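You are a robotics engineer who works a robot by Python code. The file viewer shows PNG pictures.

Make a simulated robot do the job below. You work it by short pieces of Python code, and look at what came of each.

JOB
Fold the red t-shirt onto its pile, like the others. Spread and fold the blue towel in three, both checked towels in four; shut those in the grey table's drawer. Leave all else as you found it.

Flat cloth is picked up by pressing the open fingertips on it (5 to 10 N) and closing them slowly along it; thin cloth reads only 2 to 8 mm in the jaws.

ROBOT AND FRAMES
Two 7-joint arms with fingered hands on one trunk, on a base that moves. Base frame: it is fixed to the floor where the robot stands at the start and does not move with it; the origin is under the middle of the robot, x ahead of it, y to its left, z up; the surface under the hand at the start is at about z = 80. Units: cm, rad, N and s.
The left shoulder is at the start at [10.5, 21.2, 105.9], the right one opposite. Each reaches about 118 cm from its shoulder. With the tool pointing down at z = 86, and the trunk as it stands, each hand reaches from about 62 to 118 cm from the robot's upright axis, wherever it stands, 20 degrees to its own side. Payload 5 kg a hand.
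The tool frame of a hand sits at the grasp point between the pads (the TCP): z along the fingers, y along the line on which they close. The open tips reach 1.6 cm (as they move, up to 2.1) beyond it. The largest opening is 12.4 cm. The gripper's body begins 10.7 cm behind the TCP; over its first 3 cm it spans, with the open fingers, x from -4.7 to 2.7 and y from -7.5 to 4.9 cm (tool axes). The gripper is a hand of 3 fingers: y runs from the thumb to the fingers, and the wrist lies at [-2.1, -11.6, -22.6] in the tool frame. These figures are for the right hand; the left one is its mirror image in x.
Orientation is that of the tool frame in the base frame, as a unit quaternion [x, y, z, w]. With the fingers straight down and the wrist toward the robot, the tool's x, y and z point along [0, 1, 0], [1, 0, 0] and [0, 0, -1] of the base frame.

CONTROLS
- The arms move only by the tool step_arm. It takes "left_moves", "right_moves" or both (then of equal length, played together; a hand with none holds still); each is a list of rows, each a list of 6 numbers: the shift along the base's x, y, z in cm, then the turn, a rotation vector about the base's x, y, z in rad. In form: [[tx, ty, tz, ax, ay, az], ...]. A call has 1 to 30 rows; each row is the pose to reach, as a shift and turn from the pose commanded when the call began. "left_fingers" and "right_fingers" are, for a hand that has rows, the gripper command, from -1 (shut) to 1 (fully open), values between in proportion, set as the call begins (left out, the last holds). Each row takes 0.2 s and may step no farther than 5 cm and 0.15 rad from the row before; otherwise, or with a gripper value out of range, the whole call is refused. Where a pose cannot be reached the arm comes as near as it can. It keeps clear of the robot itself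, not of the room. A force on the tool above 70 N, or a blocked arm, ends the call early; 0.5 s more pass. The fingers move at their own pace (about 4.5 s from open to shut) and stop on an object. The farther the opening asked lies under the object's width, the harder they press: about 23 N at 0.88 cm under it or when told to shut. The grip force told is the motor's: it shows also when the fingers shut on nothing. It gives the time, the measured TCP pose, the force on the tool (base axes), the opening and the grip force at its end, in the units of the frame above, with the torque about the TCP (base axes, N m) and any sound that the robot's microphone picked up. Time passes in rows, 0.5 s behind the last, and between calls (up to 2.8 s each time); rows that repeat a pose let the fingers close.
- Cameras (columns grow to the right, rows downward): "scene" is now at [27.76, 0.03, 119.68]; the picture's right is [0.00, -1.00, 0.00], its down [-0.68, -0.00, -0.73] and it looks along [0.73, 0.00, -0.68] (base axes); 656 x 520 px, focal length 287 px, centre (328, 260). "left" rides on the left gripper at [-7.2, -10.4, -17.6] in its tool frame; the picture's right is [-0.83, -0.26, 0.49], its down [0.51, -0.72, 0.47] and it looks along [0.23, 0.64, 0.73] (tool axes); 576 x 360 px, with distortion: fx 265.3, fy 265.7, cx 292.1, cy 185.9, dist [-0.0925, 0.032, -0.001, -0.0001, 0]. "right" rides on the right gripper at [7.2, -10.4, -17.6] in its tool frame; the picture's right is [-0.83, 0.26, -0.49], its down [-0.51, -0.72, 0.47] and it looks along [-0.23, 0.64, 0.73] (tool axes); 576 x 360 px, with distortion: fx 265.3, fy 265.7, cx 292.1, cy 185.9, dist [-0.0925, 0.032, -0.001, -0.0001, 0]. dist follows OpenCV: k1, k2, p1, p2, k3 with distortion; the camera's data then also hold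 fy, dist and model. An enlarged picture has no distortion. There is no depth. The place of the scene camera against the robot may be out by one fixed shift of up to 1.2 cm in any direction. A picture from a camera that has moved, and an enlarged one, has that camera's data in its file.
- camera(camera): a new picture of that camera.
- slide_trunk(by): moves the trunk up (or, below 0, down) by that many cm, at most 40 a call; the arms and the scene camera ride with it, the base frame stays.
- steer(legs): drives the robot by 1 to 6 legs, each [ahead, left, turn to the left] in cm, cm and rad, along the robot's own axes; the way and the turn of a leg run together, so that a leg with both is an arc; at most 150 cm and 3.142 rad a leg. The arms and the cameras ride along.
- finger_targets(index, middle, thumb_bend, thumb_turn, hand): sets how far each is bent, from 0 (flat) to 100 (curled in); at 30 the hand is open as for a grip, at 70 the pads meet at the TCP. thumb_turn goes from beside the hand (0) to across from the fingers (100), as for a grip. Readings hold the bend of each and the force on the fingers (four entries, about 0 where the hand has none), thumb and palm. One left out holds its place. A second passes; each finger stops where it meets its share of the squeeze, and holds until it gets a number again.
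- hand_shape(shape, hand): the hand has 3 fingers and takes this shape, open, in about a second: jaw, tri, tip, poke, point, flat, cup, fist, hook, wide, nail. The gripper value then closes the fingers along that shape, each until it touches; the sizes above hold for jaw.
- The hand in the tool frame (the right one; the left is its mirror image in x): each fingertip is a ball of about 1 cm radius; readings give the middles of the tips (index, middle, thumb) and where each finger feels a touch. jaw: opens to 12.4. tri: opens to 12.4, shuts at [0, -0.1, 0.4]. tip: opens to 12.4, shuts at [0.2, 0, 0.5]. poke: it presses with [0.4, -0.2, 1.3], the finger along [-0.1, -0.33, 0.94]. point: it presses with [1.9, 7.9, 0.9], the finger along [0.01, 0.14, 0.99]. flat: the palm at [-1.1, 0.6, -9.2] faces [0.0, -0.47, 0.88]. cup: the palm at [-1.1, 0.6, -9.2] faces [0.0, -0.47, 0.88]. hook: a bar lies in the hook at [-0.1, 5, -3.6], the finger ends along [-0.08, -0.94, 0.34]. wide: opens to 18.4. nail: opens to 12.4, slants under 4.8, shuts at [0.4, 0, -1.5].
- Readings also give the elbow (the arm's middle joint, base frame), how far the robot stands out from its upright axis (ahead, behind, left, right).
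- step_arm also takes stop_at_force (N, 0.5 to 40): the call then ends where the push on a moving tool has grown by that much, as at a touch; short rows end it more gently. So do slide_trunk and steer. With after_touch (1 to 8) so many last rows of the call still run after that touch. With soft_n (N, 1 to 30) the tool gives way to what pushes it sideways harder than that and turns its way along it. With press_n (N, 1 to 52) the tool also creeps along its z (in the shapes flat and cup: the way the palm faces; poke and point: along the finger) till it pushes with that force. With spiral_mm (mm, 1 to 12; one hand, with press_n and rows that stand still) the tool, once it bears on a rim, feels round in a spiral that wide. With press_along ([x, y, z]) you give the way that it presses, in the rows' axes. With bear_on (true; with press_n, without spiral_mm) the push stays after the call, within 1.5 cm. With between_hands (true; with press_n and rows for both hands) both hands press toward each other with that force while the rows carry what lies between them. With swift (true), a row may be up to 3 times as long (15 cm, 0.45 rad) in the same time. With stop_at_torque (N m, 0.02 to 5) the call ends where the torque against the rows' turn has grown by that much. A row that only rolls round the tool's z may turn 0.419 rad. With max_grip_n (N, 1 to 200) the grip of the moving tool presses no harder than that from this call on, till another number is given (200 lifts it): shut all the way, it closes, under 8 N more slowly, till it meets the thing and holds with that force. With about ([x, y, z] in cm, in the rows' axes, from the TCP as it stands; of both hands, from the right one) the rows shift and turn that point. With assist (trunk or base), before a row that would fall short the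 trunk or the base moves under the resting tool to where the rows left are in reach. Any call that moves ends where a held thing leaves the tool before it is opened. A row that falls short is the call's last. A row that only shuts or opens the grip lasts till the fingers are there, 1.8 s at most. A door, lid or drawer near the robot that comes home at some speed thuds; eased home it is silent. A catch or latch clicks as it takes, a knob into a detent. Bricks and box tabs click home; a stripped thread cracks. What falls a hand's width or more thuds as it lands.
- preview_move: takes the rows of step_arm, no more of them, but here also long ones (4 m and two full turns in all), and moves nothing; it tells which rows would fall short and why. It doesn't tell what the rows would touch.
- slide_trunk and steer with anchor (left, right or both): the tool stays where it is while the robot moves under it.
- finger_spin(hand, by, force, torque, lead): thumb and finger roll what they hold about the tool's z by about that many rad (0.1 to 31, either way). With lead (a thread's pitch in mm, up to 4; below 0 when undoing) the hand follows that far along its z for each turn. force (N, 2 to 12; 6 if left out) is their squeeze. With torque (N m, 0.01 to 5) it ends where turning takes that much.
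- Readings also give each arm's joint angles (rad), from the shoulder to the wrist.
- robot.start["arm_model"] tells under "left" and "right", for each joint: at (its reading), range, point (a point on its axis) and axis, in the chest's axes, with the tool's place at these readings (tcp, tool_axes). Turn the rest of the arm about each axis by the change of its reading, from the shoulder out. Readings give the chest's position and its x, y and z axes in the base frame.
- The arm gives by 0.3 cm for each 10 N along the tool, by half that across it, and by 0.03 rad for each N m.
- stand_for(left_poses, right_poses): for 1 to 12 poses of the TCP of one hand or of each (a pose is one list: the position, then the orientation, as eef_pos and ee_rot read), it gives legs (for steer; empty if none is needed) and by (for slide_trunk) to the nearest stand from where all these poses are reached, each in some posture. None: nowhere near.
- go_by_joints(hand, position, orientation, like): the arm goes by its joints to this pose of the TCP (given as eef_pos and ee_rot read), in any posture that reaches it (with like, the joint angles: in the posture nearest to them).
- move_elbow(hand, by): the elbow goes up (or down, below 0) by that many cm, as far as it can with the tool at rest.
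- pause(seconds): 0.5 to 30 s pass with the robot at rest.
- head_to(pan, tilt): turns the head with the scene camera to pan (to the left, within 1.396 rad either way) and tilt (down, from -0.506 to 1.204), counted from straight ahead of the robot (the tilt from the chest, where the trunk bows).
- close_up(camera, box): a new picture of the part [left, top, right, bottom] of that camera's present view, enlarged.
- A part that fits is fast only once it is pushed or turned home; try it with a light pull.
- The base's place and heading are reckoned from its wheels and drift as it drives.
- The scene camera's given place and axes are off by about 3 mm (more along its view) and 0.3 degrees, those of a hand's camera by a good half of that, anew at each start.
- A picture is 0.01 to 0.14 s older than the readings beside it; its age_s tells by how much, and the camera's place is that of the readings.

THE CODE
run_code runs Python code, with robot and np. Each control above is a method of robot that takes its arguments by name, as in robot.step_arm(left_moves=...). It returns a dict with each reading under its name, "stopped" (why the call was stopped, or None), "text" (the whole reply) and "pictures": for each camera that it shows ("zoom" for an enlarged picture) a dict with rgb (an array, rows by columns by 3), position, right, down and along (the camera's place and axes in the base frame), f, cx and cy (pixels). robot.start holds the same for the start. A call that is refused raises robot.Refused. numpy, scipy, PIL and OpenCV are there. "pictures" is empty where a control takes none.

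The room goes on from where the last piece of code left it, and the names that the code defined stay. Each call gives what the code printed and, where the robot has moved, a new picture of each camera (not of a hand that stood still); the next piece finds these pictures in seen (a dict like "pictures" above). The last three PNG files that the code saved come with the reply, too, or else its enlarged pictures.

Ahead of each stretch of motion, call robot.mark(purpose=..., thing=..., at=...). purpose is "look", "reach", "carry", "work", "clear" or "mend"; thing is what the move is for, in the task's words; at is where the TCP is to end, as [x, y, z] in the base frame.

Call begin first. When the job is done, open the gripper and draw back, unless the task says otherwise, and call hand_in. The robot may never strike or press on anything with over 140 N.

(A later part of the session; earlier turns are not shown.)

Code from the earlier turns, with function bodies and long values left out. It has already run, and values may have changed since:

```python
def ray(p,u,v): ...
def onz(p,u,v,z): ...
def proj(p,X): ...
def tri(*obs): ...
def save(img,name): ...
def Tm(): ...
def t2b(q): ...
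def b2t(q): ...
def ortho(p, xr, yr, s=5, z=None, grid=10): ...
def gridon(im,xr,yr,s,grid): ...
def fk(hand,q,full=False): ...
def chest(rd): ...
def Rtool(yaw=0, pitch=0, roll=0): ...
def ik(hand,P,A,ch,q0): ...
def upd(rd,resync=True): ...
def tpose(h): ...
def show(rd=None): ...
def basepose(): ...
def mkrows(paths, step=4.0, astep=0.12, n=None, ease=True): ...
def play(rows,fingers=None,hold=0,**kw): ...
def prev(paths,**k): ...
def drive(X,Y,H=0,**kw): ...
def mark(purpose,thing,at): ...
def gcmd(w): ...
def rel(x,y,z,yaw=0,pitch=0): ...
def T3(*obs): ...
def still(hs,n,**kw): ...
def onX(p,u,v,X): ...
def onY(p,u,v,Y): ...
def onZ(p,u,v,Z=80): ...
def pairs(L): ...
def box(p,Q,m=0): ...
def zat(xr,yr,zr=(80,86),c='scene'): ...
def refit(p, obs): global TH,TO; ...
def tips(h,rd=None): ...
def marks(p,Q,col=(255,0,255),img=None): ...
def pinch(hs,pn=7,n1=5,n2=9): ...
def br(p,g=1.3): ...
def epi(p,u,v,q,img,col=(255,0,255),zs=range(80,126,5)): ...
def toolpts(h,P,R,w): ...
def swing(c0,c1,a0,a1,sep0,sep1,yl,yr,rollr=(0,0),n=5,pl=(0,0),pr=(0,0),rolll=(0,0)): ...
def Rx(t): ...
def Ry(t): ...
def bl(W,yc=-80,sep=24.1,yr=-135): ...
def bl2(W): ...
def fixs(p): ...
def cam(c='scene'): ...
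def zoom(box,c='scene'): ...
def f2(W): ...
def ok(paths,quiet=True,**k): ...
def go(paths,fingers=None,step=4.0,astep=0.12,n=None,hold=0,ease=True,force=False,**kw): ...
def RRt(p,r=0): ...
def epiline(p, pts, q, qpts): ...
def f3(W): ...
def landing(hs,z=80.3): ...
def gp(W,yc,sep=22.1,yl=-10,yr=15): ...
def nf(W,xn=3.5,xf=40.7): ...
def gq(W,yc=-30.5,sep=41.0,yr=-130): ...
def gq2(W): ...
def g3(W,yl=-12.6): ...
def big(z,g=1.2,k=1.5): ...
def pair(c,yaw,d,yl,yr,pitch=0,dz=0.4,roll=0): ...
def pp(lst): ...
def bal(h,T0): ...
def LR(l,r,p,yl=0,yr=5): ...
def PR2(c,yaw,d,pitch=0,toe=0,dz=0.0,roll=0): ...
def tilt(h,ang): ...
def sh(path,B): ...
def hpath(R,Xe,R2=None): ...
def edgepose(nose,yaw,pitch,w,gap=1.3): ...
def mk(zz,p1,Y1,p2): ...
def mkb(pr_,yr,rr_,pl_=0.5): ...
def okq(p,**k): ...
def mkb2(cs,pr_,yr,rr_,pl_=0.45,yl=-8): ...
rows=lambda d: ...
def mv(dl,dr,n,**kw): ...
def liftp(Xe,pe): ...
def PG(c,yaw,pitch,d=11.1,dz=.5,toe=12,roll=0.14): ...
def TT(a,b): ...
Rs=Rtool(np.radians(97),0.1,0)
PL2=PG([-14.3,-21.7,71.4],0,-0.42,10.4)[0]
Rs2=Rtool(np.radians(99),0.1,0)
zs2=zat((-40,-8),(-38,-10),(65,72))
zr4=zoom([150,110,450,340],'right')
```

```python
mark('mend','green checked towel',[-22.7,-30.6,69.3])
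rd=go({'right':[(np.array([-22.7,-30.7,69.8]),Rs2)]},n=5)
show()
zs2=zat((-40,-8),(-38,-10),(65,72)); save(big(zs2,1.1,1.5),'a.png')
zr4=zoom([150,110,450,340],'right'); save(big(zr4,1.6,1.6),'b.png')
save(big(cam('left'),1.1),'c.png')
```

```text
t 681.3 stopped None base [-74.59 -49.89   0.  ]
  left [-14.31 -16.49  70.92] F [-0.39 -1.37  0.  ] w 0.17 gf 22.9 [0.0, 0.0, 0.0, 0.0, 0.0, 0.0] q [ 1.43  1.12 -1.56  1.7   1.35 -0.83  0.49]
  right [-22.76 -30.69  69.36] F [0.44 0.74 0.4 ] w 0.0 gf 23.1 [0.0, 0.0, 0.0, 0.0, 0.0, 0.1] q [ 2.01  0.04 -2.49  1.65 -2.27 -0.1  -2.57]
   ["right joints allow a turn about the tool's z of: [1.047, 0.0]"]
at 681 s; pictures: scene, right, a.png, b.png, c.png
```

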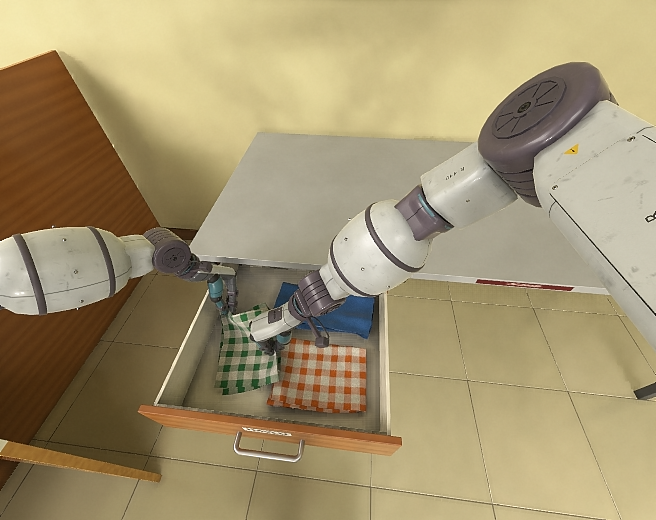

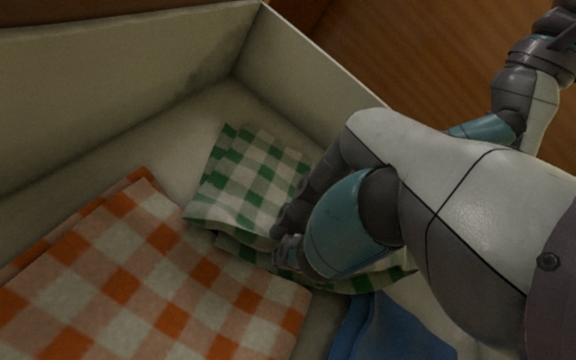

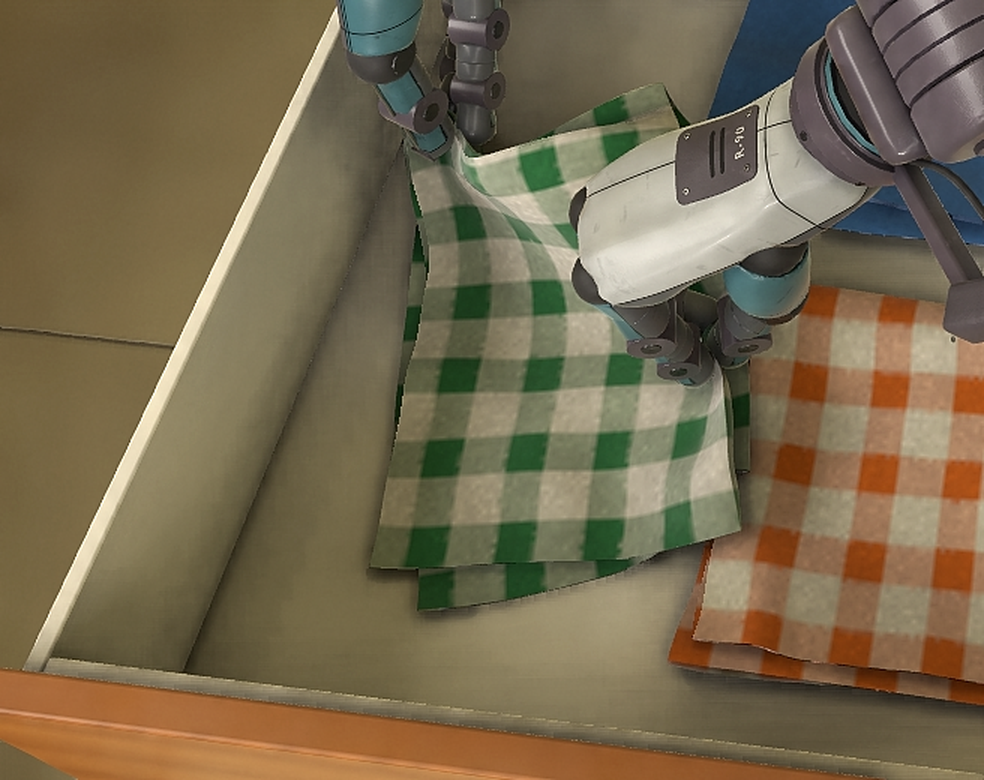

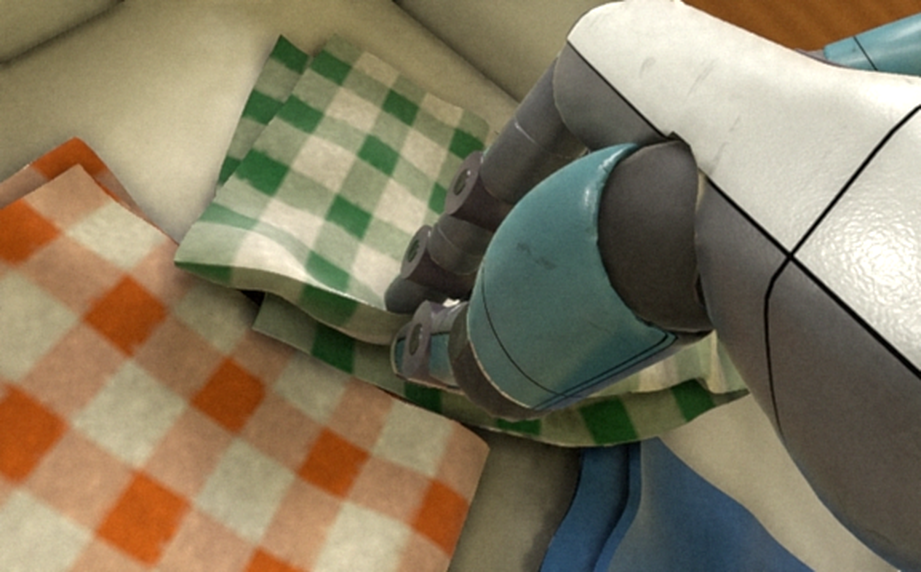

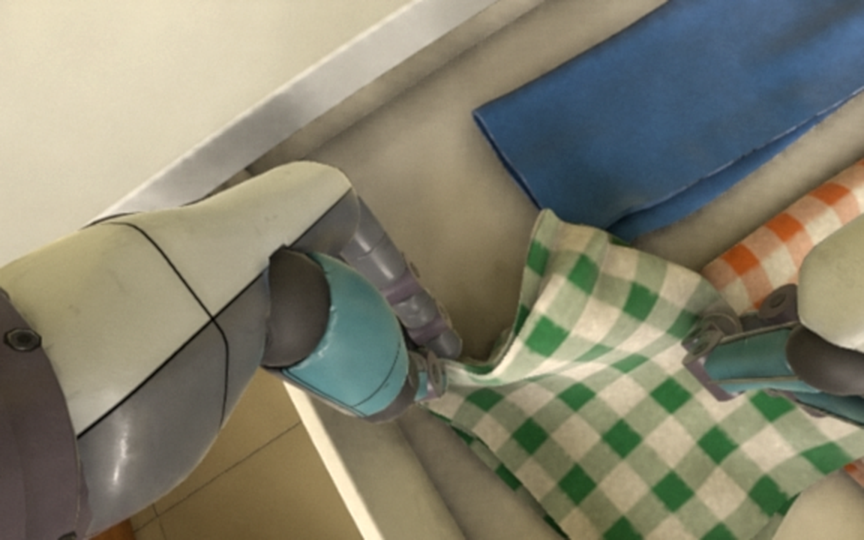

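```python
mark('clear','green checked towel',[-24,-34,78])
L1=PG([-13.6,-21.7,71.4],0,-0.42,10.4)[0]
rd=go({'left':[L1],'right':[(np.array([-22.7,-31.9,69.9]),Rs2)]},fingers={'left':gcmd(3.8),'right':gcmd(3.8)},n=6)
show()
L2=PG([-13.2,-21.9,74.5],0,-0.36,10.4)[0]; L3=PG([-13.0,-22.0,81],0,-0.3,10.4)[0]
rd=go({'left':[L2,L3],'right':[(np.array([-22.9,-33.6,71.5]),Rtool(np.radians(95),0.1,0)),(np.array([-23,-38,78]),Rtool(np.radians(75),0.05,0))]})
show()
zs2=zat((-40,-6),(-38,-10),(65,72)); save(big(zs2,1.1,1.5),'a.png')
save(big(cam('right'),1.5),'b.png')
save(big(cam('left'),1.1),'c.png')
```

```text
t 682.8 stopped None base [-74.59 -49.89   0.  ]
  left [-13.58 -16.45  70.9 ] F [ 0.11 -0.5   0.3 ] w 4.03 gf 0.0 [0.0, 0.1, 0.0, 0.0, 0.1, 0.0] q [ 1.44  1.11 -1.55  1.69  1.36 -0.84  0.48]
  right [-22.78 -31.87  69.46] F [ 0.12 -0.28  0.3 ] w 3.74 gf 0.0 [0.0, 0.1, 0.0, 0.0, 0.1, 0.0] q [ 2.02  0.06 -2.49  1.67 -2.28 -0.1  -2.58]
   ["left joints allow a turn about the tool's z of: [2.967, -2.793]", "right joints allow a turn about the tool's z of: [1.047, 0.0]"]
t 684.6 stopped None base [-74.59 -49.88   0.  ]
  left [-13.01 -16.72  80.51] F [ 0.08 -0.18  0.2 ] w 4.03 gf 0.1 [0.0, 0.0, 0.0, 0.0, 0.0, 0.1] q [ 1.52  1.22 -1.5   1.87  1.29 -0.88  0.57]
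  right [-23.08 -37.99  77.61] F [ 0.12 -0.28  0.1 ] w 3.74 gf 0.1 [0.0, 0.0, 0.0, 0.0, 0.0, 0.1] q [ 1.88  0.46 -2.1   1.99 -2.41  0.48 -2.44]
   ["left joints allow a turn about the tool's z of: [3.316, -2.618]", "right joints allow a turn about the tool's z of: [6.283, -0.349]"]
at 685 s; pictures: scene, right, left, a.png, b.png, c.png
```

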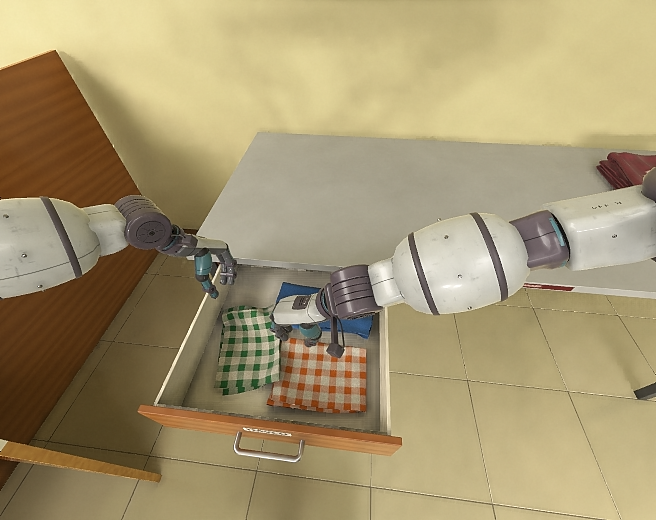

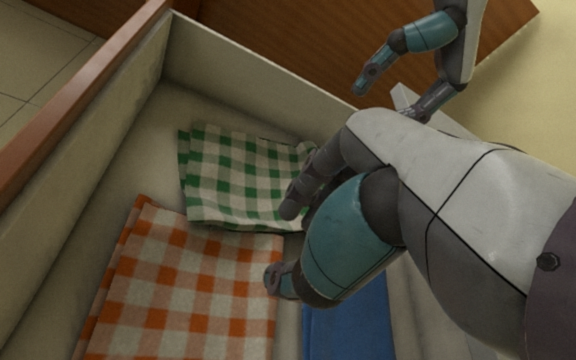

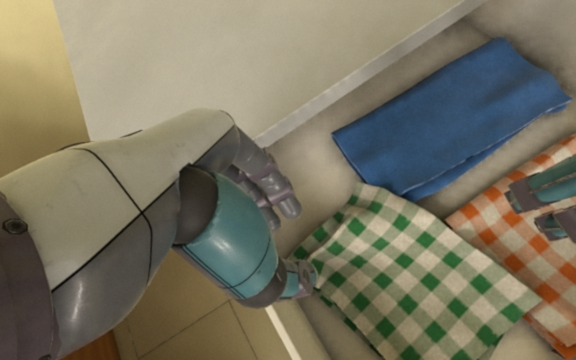

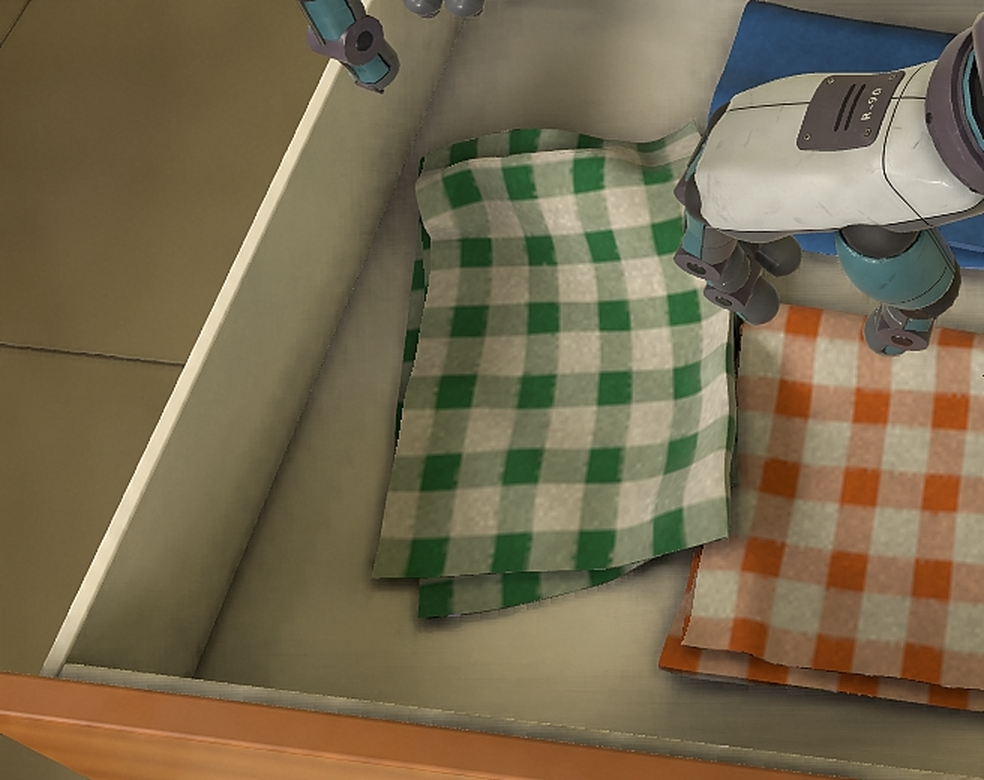

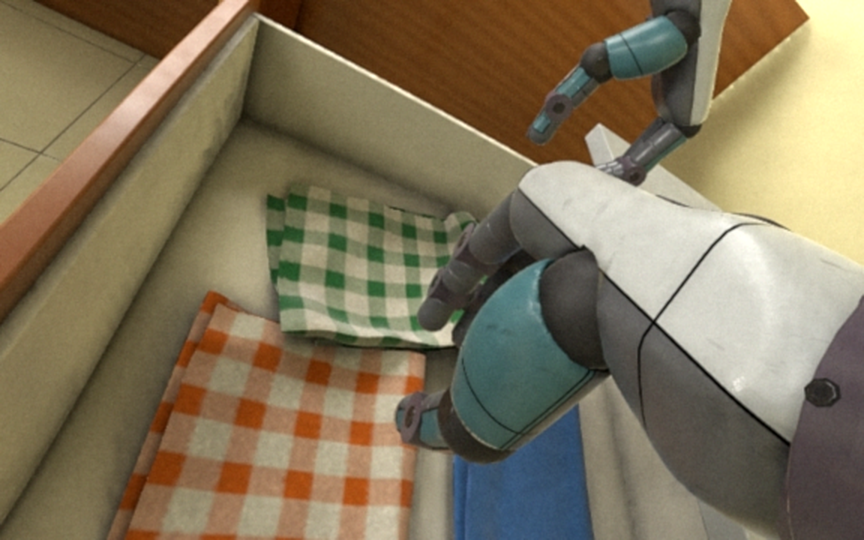

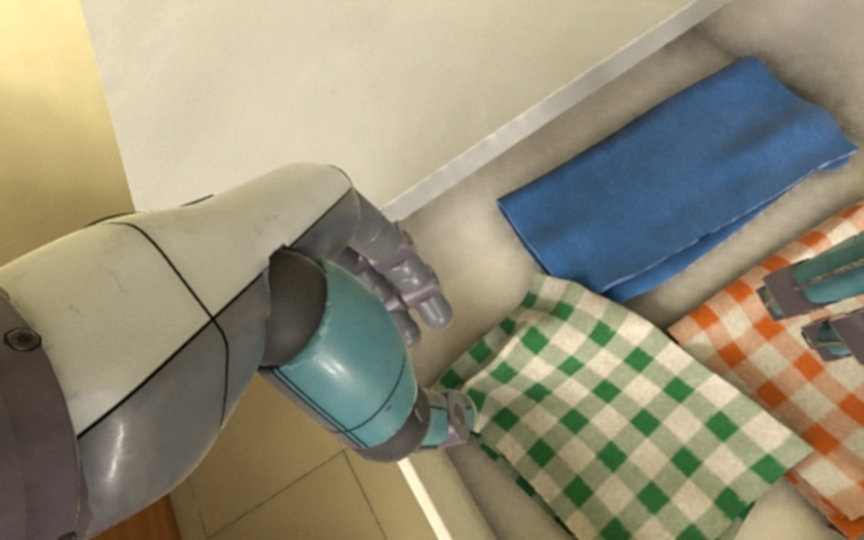

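```python
zs3=zat((-20,-6),(-34,-11),(65,70)); save(big(zs3,1.1,1.5),'a.png')
zl3=zoom([270,160,450,300],'left'); save(big(zl3,1.1,1.6),'b.png')
save(ortho(cam('scene'),(-45,8),(-62,-8),s=14,z=66,grid=5),'c.png')
```

```text
at 685 s; pictures: a.png, b.png, c.png
```

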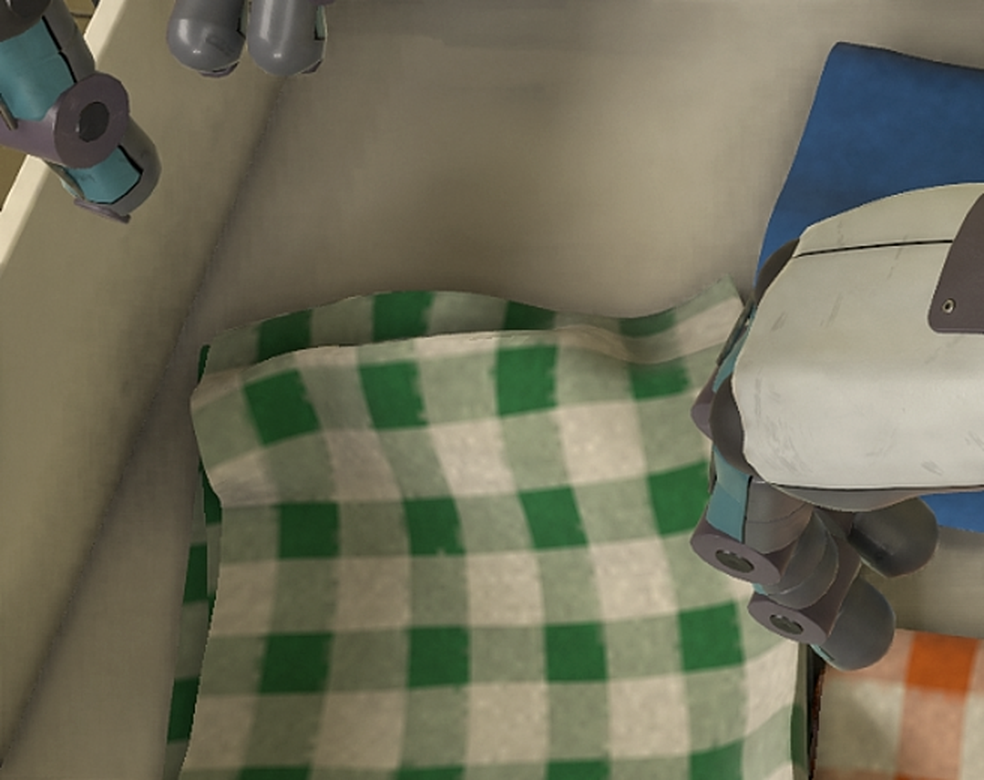

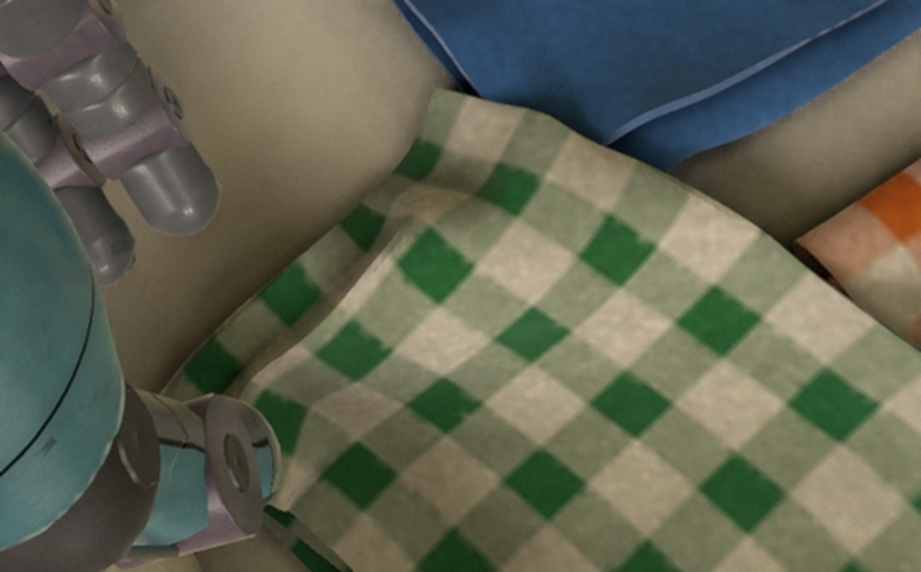

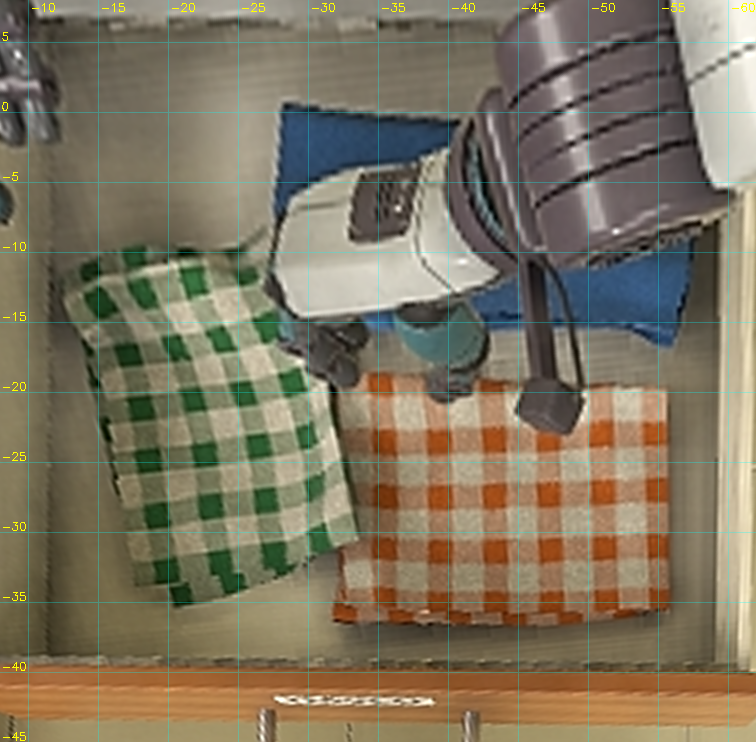

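```python
def TT(a,b): return T3((zs3,a[0]/1.5,a[1]/1.5),(zl3,b[0]/1.6,b[1]/1.6))
for nm,a,b in [('r6c1',(280,405),(280,418)),('r6c2',(389,393),(355,350)),('r6c3',(527,378),(435,263)),('r6c4',(660,380),(512,190)),('r7c1',(284,335),(213,365)),('r7c2',(403,315),(290,293)),('FR',(730,278),(440,88)),
  ('r5c1',(308,530),(360,476)),('r5c2',(435,525),(444,405)),('r5c3',(553,518),(533,335)),('r5c4',(682,500),(617,250)),('r4c2',(438,655),(545,484)),('r4c3',(576,651),(631,405)),('r4c4',(712,637),(718,320))]:
    print(nm,TT(a,b))
```

```text
r6c1 (array([-14.61, -16.23,  67.8 ]), array([0.15, 0.15]))
r6c2 (array([-14.33, -19.37,  68.51]), array([0.13, 0.13]))
r6c3 (array([-13.56, -22.99,  68.58]), array([0.07, 0.07]))
r6c4 (array([-12.98, -26.44,  68.02]), array([0.02, 0.02]))
r7c1 (array([-11.95, -15.27,  67.01]), array([0.17, 0.17]))
r7c2 (array([-11.63, -18.78,  68.04]), array([0.07, 0.07]))
FR (array([ -8.49, -27.15,  66.36]), array([0.04, 0.04]))
r5c1 (array([-17.21, -17.23,  65.61]), array([0.06, 0.06]))
r5c2 (array([-16.93, -20.77,  65.99]), array([0.01, 0.01]))
r5c3 (array([-16.82, -24.25,  66.87]), array([0.04, 0.04]))
r5c4 (array([-16.26, -27.81,  67.54]), array([0.06, 0.06]))
r4c2 (array([-20.48, -21.85,  65.63]), array([0.03, 0.03]))
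r4c3 (array([-20.05, -25.49,  65.7 ]), array([0.01, 0.01]))
r4c4 (array([-19.51, -29.15,  66.18]), array([0., 0.]))
at 685 s; pictures: none, as the robot has not moved
```

```python
Rpat=Rtool(np.radians(9),-0.3,0)
RRh=Rtool(np.radians(25),-0.1,0)
pa={'left':[(np.array([-16.2,-20.6,76.5]),Rpat),(np.array([-17.1,-21.6,72.2]),Rpat)],
    'right':[(np.array([-23,-48,85]),Rtool(np.radians(50),0,0)),(np.array([-22,-60,89]),RRh)]}
print(okq(pa))
mark('work','green checked towel',[-15.6,-21.4,68.2])
rd=go(pa)
show(); print(tips('left'))
rd=go({'left':[(np.array([-15.6,-21.4,68.3]),Rpat)]},n=5,ease=False,stop_at_force=3)
show(); print(tips('left'))
zs2=zat((-40,-6),(-38,-10),(65,72)); save(big(zs2,1.1,1.5),'a.png')
save(big(cam('left'),1.1),'c.png')
```

```text
True
t 686.8 stopped None base [-74.58 -49.89   0.  ]
  left [-17.19 -21.55  71.71] F [ 0.03 -0.31  0.2 ] w 4.03 gf 0.0 [0.0, 0.0, 0.0, 0.0, 0.0, 0.0] q [ 1.41  1.09 -1.58  1.97  0.76 -1.09  1.27]
  right [-22.08 -60.03  88.56] F [ 0.28  0.12 -0.3 ] w 3.74 gf 0.0 [0.0, 0.1, 0.0, 0.0, 0.1, 0.0] q [ 1.94  0.93 -1.94  2.35 -2.41  1.07 -1.9 ]
   ["left joints allow a turn about the tool's z of: [3.84, -1.92]", "right joints allow a turn about the tool's z of: [5.411, -0.698]"]
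[[-14.4  -22.03  70.47]
 [-14.82 -19.58  70.45]
 [-20.14 -22.04  72.3 ]]
t 688.9 stopped None base [-74.58 -49.89   0.  ]
  left [-15.59 -21.33  67.81] F [ 0.11 -0.5   0.3 ] w 4.03 gf 0.1 [0.0, 0.0, 0.0, 0.0, 0.0, 0.0] q [ 1.39  1.04 -1.6   1.88  0.74 -1.03  1.26]
  right [-22.08 -60.01  88.56] F [ 0.28  0.12 -0.1 ] w 3.74 gf 0.2 [0.0, 0.0, 0.0, 0.0, 0.0, 0.1] q [ 1.94  0.93 -1.94  2.35 -2.41  1.07 -1.91]
   ["left joints allow a turn about the tool's z of: [3.665, -2.094]"]
[[-12.81 -21.81  66.57]
 [-13.22 -19.37  66.55]
 [-18.54 -21.83  68.4 ]]
at 689 s; pictures: scene, right, left, a.png, c.png
```

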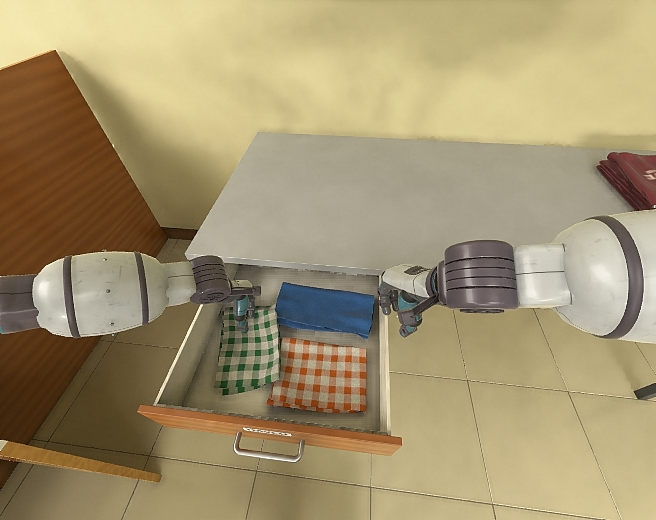

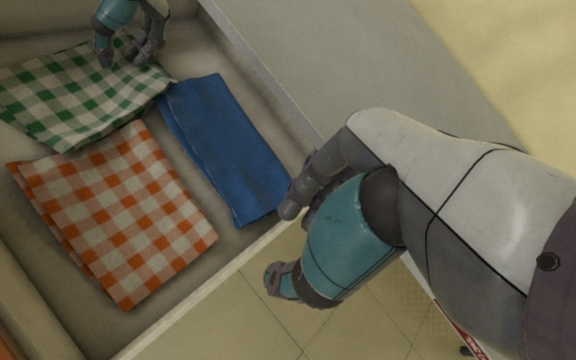

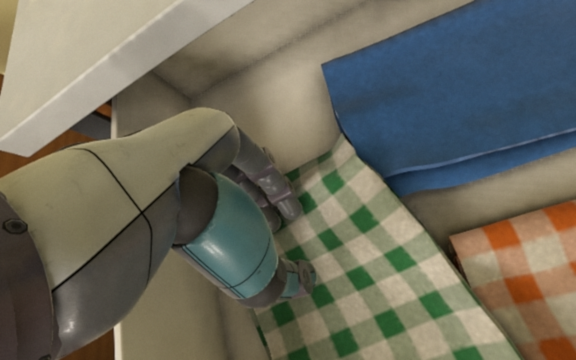

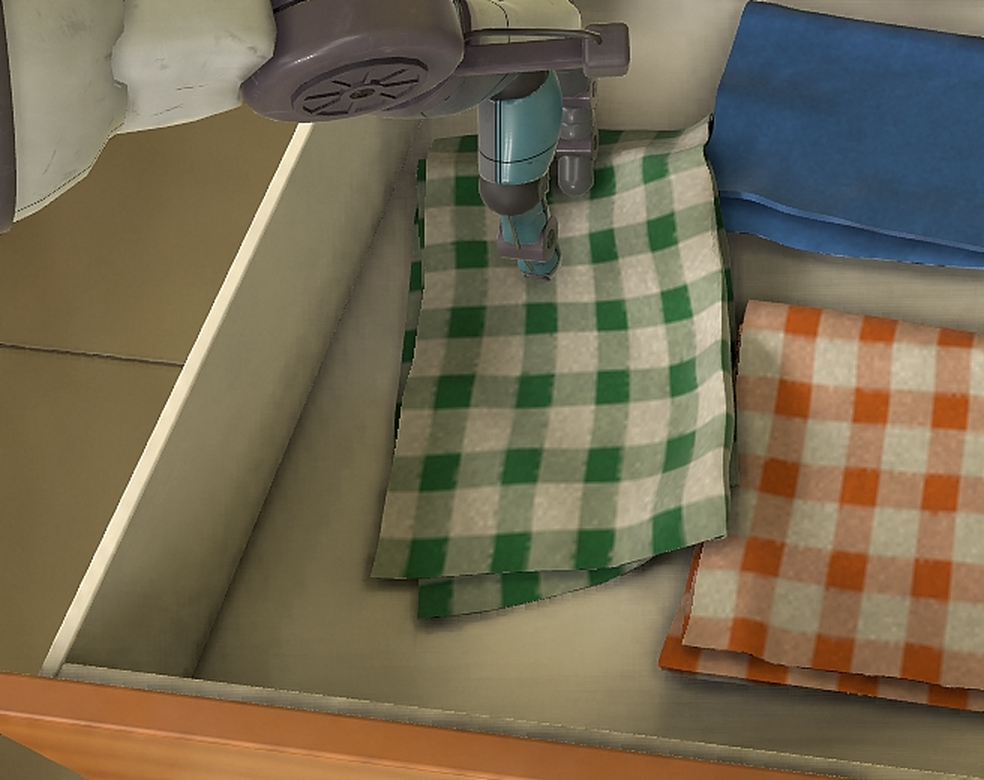

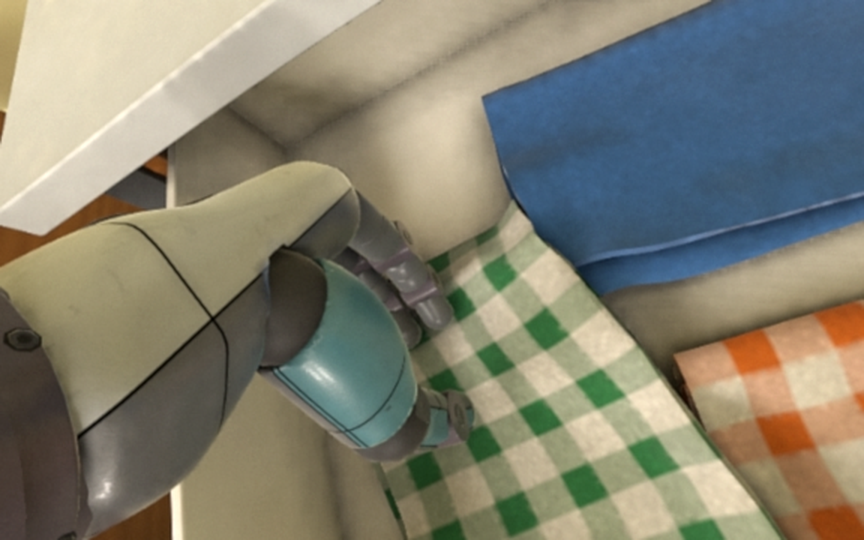

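```python
RH=Rtool(0,0.9,-0.15)
Gh=np.array([-46.74,-33.4,69.55])
pre=Gh-3.3*RH[:,2]
way=[(np.array([-16.0,-21.5,72.5]),Rpat),(np.array([-21,-25,82]),Rtool(np.radians(4),0.15,-0.05))]
way2=[(np.array([-34,-31,84.5]),Rtool(0,0.8,-0.12)),(np.array([-48.4,-33,81.5]),Rtool(0,1.0,-0.15)),(pre+np.array([0,0,0.3]),RH)]
print(okq({'left':way+way2}))
mark('reach','drawer handle',Gh)
rd=go({'left':way},fingers={'left':gcmd(3.0)})
show()
zs3=zat((-40,4),(-60,-10),(65,70)); save(big(zs3,1.1,1.5),'a.png')
zr5=zoom([0,0,300,200],'right'); save(big(zr5,1.6,1.6),'b.png')
save(big(cam('left'),1.1),'c.png')
```

```text
True
t 690.8 stopped None base [-74.58 -49.89   0.  ]
  left [-20.98 -24.93  81.6 ] F [ 0.38 -0.38  0.1 ] w 3.07 gf 0.0 [0.0, 0.0, 0.1, 0.0, 0.0, 0.0] q [ 1.31  1.25 -1.55  2.36  0.14 -1.12  1.58]
  right [-22.07 -60.01  88.56] F [0.5  0.11 0.  ] w 3.74 gf 0.1 [0.0, 0.0, 0.0, 0.0, 0.0, 0.0] q [ 1.94  0.93 -1.94  2.35 -2.41  1.07 -1.91]
   ["left joints allow a turn about the tool's z of: [0.873, -1.571]"]
at 691 s; pictures: scene, left, a.png, b.png, c.png
```

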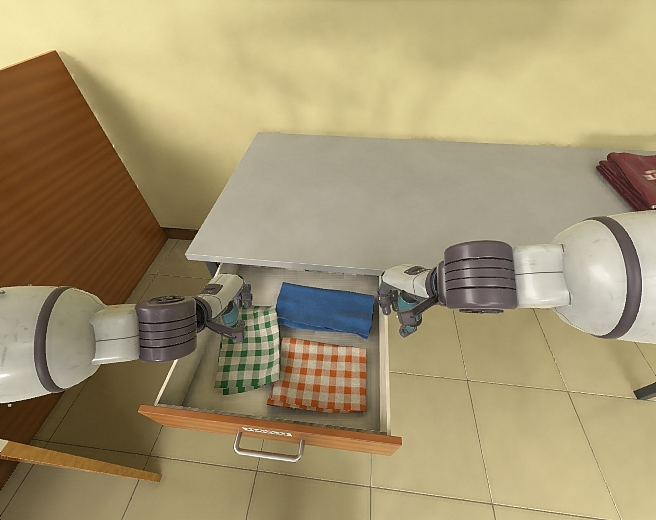

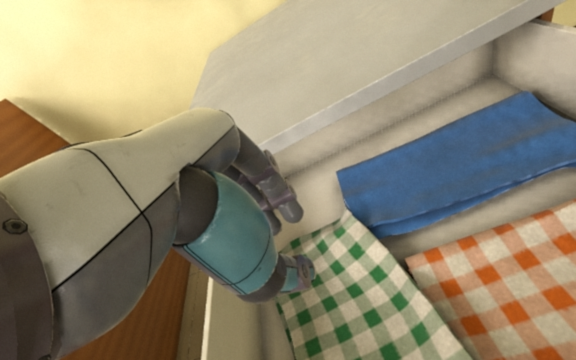

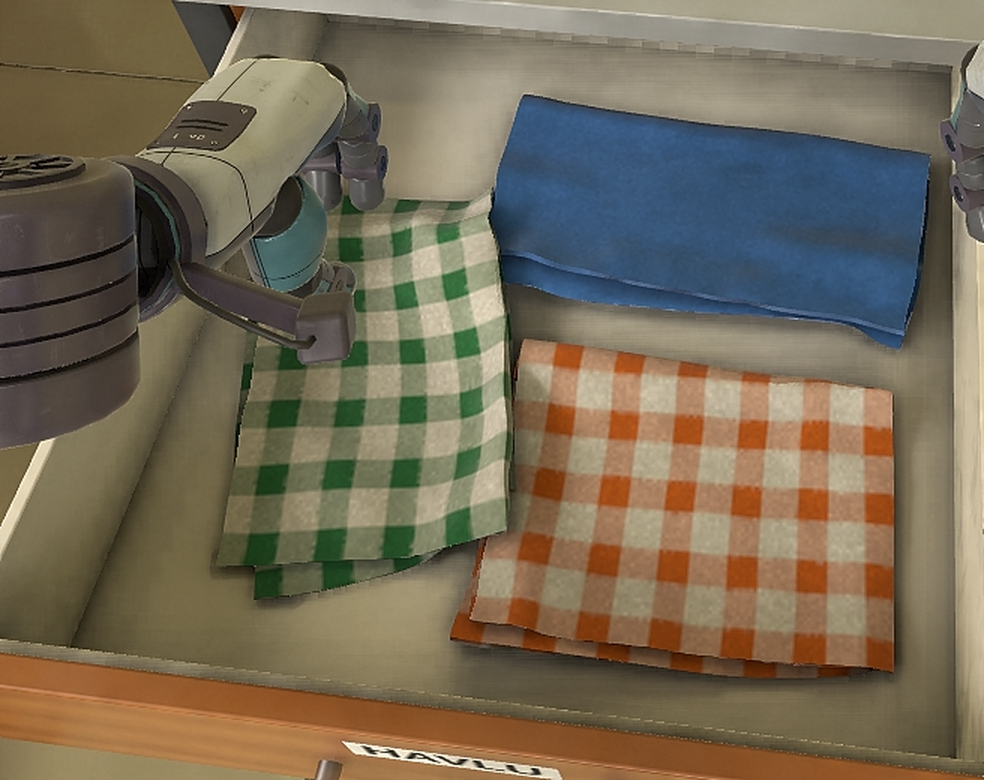

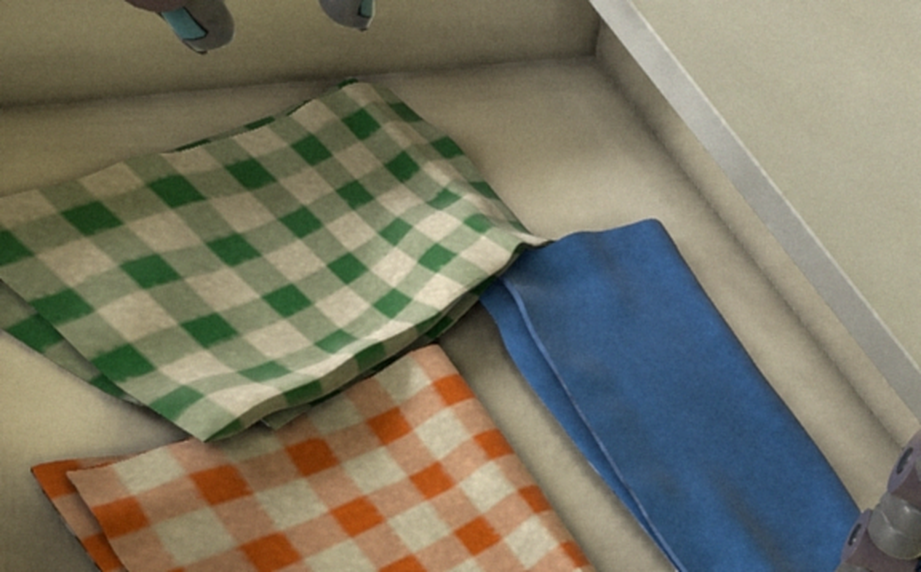

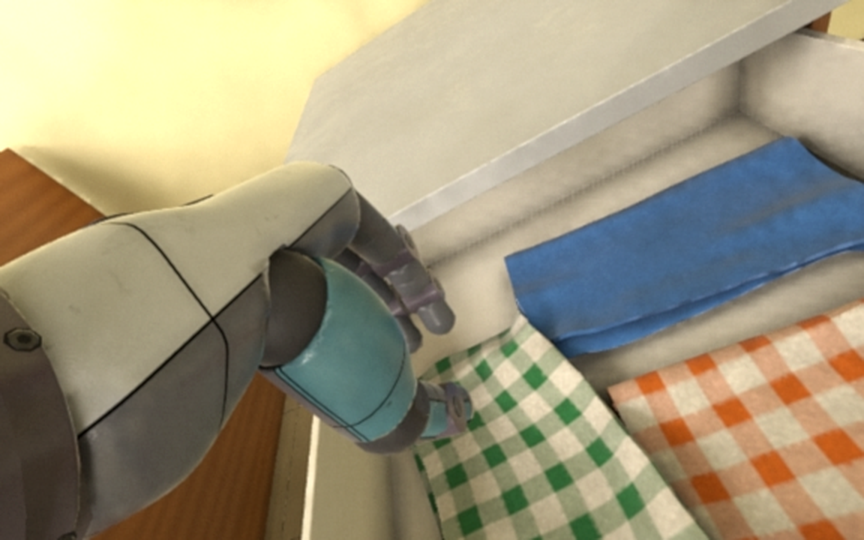

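```python
def TT(a,b): return T3((zs3,a[0]/1.5,a[1]/1.5),(zr5,b[0]/1.6,b[1]/1.6))
for nm,a,b in [('r6c4',(447,230),(479,224)),('r5c4',(455,283),(436,258)),('r4c4',(466,343),(392,300)),('r6c3',(402,241),(444,198)),('r5c3',(405,297),(398,231)),('FR',(492,192),(552,241)),('NR',(506,530),(206,441)),('edge r5',(502,278),(480,276)),('edge w5',(497,245),(510,250))]:
    print(nm,TT(a,b))
zh=zat((-52,-40),(-46,-24),(67,72)); save(big(zh,1.1,1.5),'a.png')
for Y in (-31,-35,-39):
    print(np.round(np.array(proj(zh,t2b(np.array([-46.9,Y,69.1]))))*1.5))
```

```text
r6c4 (array([-11.85, -25.94,  67.62]), array([0.38, 0.38]))
r5c4 (array([-15.41, -27.26,  67.28]), array([0.43, 0.43]))
r4c4 (array([-18.93, -28.65,  66.46]), array([0.55, 0.55]))
r6c3 (array([-12.26, -22.81,  66.61]), array([0.51, 0.51]))
r5c3 (array([-15.78, -23.77,  65.78]), array([0.59, 0.59]))
FR (array([ -8.35, -28.2 ,  67.33]), array([0.48, 0.48]))
NR (array([-30.32, -33.63,  67.13]), array([0.51, 0.51]))
edge r5 (array([-15.19, -30.58,  69.  ]), array([0.85, 0.85]))
edge w5 (array([-13.11, -29.96,  69.69]), array([0.98, 0.98]))
[[375. 400.]]
[[526. 419.]]
[[679. 438.]]
at 691 s; pictures: a.png
```

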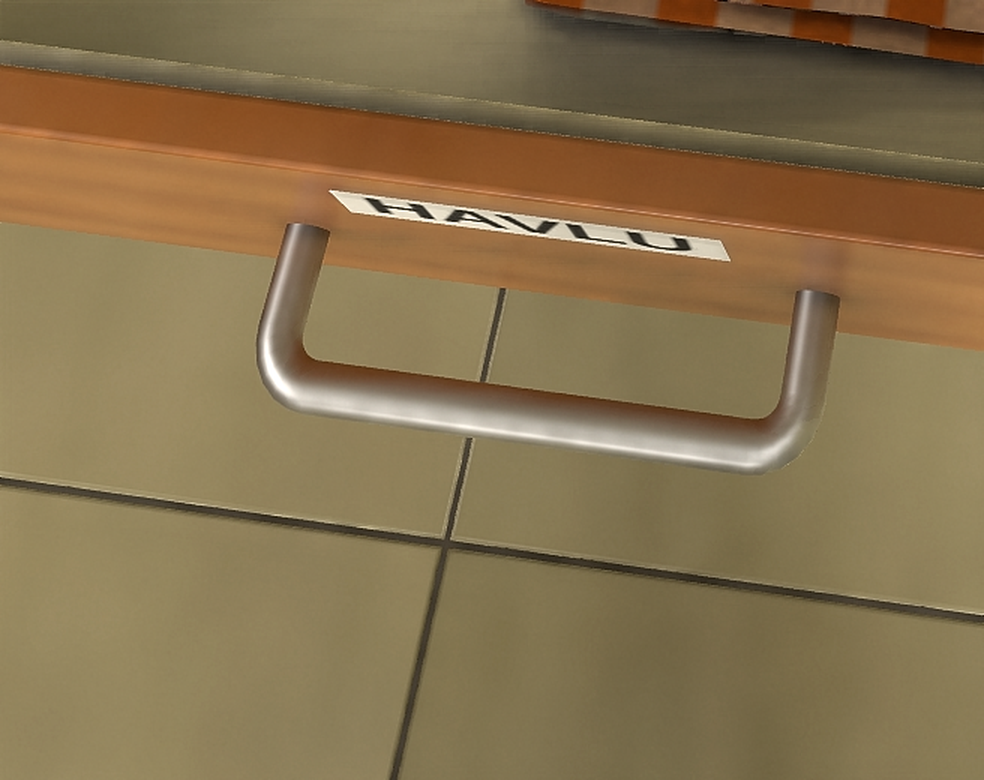

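```python
zr6=zoom([110,50,220,130],'right'); save(big(zr6,1.7,1.6),'a.png')
zl6=zoom([310,170,430,280],'left'); save(big(zl6,1.1,1.6),'b.png')
zs6=zat((-20,-5),(-36,-22),(65,70)); save(big(zs6,1.2,1.5),'c.png')
```

```text
at 691 s; pictures: a.png, b.png, c.png
```

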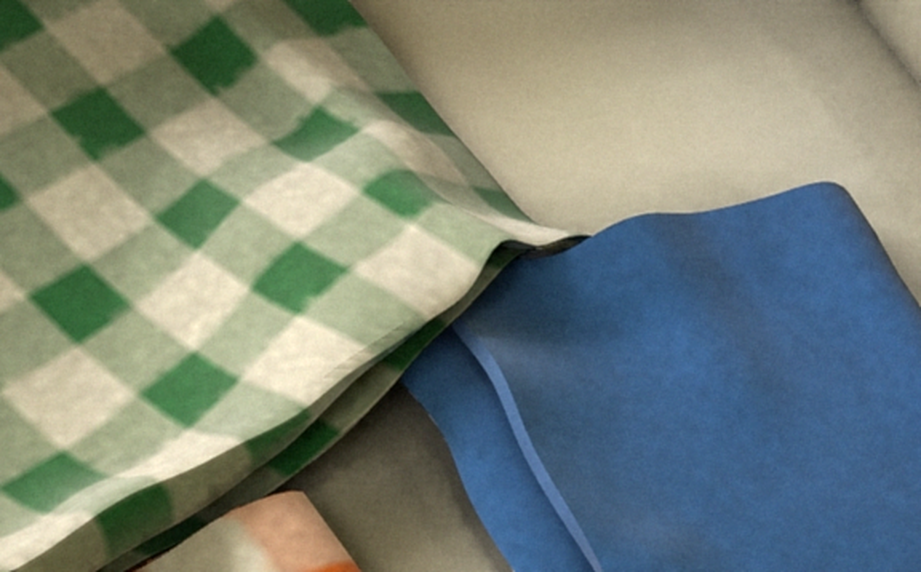

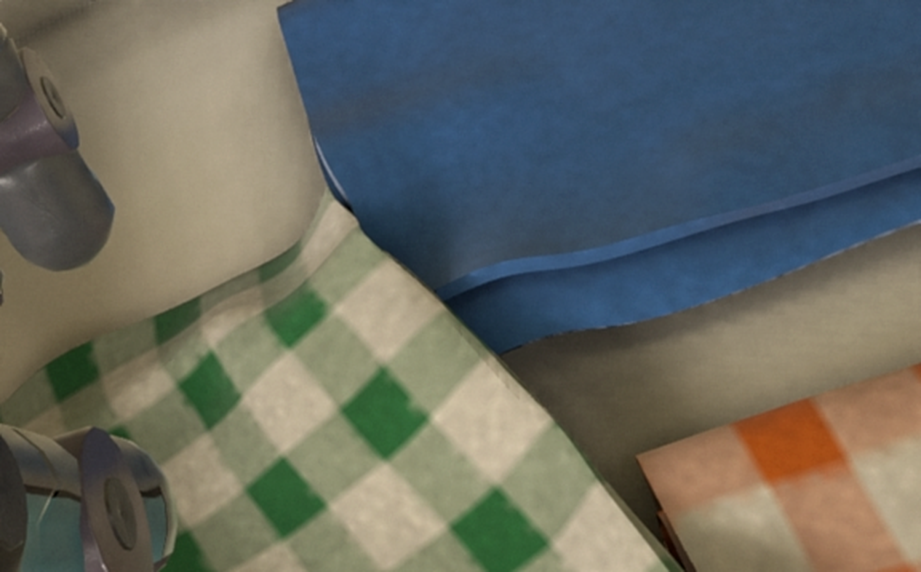

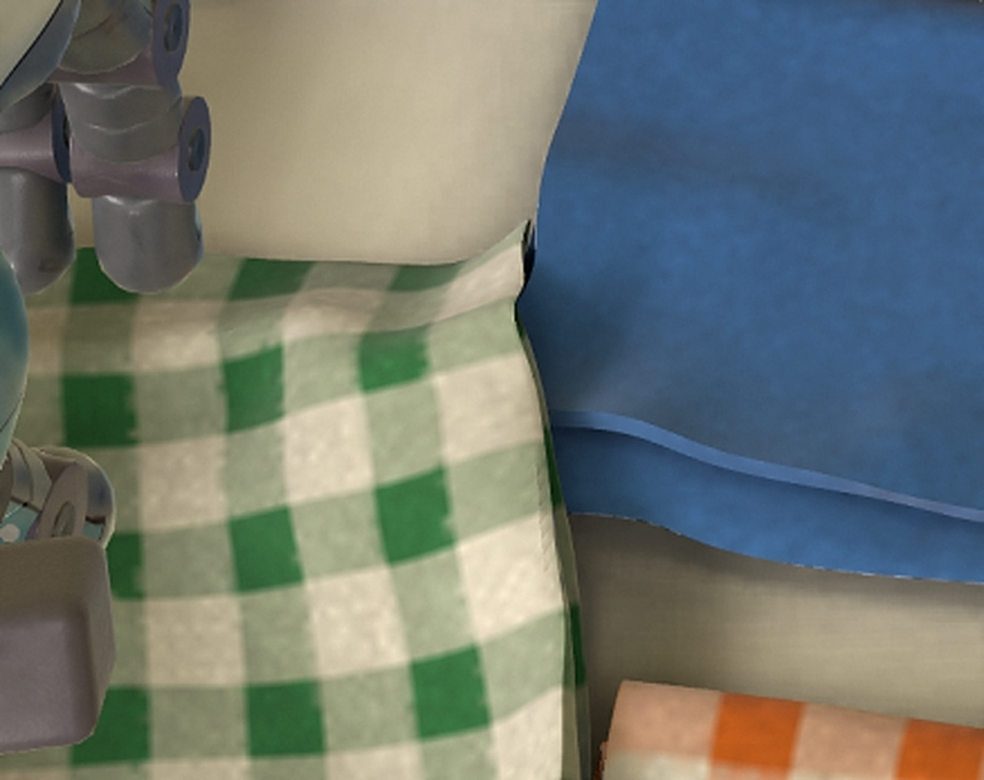

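```python
def T_(s=None,l=None,r=None):
    o=[]
    if s: o.append((zs6,s[0]/1.5,s[1]/1.5))
    if l: o.append((zl6,l[0]/1.6,l[1]/1.6))
    if r: o.append((zr6,r[0]/1.6,r[1]/1.6))
    return T3(*o)
print('FR',T_((528,220),(330,195),(590,237)))
print('r6c4',T_((393,360),(297,316),(398,192)))
print('r5c4',T_((414,515),(385,412),(300,275)))
print('r4c4',T_((450,692),(497,538),(190,388)))
print('edge r6 far',T_((517,298),(358,228),(503,241)))
print('edge r6 near',T_((522,345),(388,256),(478,272)))
print('edge r5 far',T_((540,445),(447,308),(415,322)))
print('r5c3',T_((266,548),(283,496),(197,213)))
```

```text
FR (array([ -7.81, -27.97,  66.58]), array([0.17, 0.46, 0.63]))
r6c4 (array([-12.23, -26.14,  67.77]), array([0.31, 0.32, 0.63]))
r5c4 (array([-15.59, -27.38,  67.32]), array([0.36, 0.34, 0.69]))
r4c4 (array([-19.07, -28.73,  66.25]), array([0.31, 0.35, 0.66]))
edge r6 far (array([-10.91, -28.64,  68.39]), array([0.2 , 0.27, 0.47]))
edge r6 near (array([-11.84, -29.  ,  68.01]), array([0.21, 0.3 , 0.49]))
edge r5 far (array([-14.15, -29.9 ,  68.09]), array([0.31, 0.22, 0.51]))
r5c3 (array([-16.02, -23.94,  65.97]), array([0.33, 0.27, 0.6 ]))
at 691 s; pictures: none, as the robot has not moved
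```

```python
mark('reach','drawer handle',Gh)
rd=go({'left':way2})
show(); print(tips('left'))
pl=cam('left')
save(big(pl,1.1),'a.png')
zs3=zat((-40,4),(-60,-10),(65,70)); save(big(zs3,1.1,1.5),'b.png')
for Y in (-31,-35,-39):
    print(np.round(np.array(proj(pl,t2b(np.array([-46.9,Y,69.1]))))*1.5))
```

```text
t 694.0 stopped None base [-74.6  -49.88   0.  ]
  left [-49.28 -32.78  71.37] F [ 0.03 -0.31  0.6 ] w 3.07 gf 0.0 [0.0, 0.0, 0.0, 0.0, 0.0, 0.0] q [ 0.61  1.   -1.93  2.11 -1.61 -1.67  2.13]
  right [-22.07 -60.    88.57] F [0.41 0.07 0.  ] w 3.74 gf 0.1 [0.0, 0.0, 0.0, 0.0, 0.0, 0.1] q [ 1.94  0.93 -1.94  2.35 -2.41  1.07 -1.91]
   ["left joints allow a turn about the tool's z of: [2.443, -2.618]"]
[[-47.43 -33.66  73.16]
 [-47.12 -31.35  72.93]
 [-50.62 -32.82  69.06]]
[[431. 399.]]
[[491. 372.]]
[[553. 344.]]
at 694 s; pictures: scene, left, a.png, b.png
```

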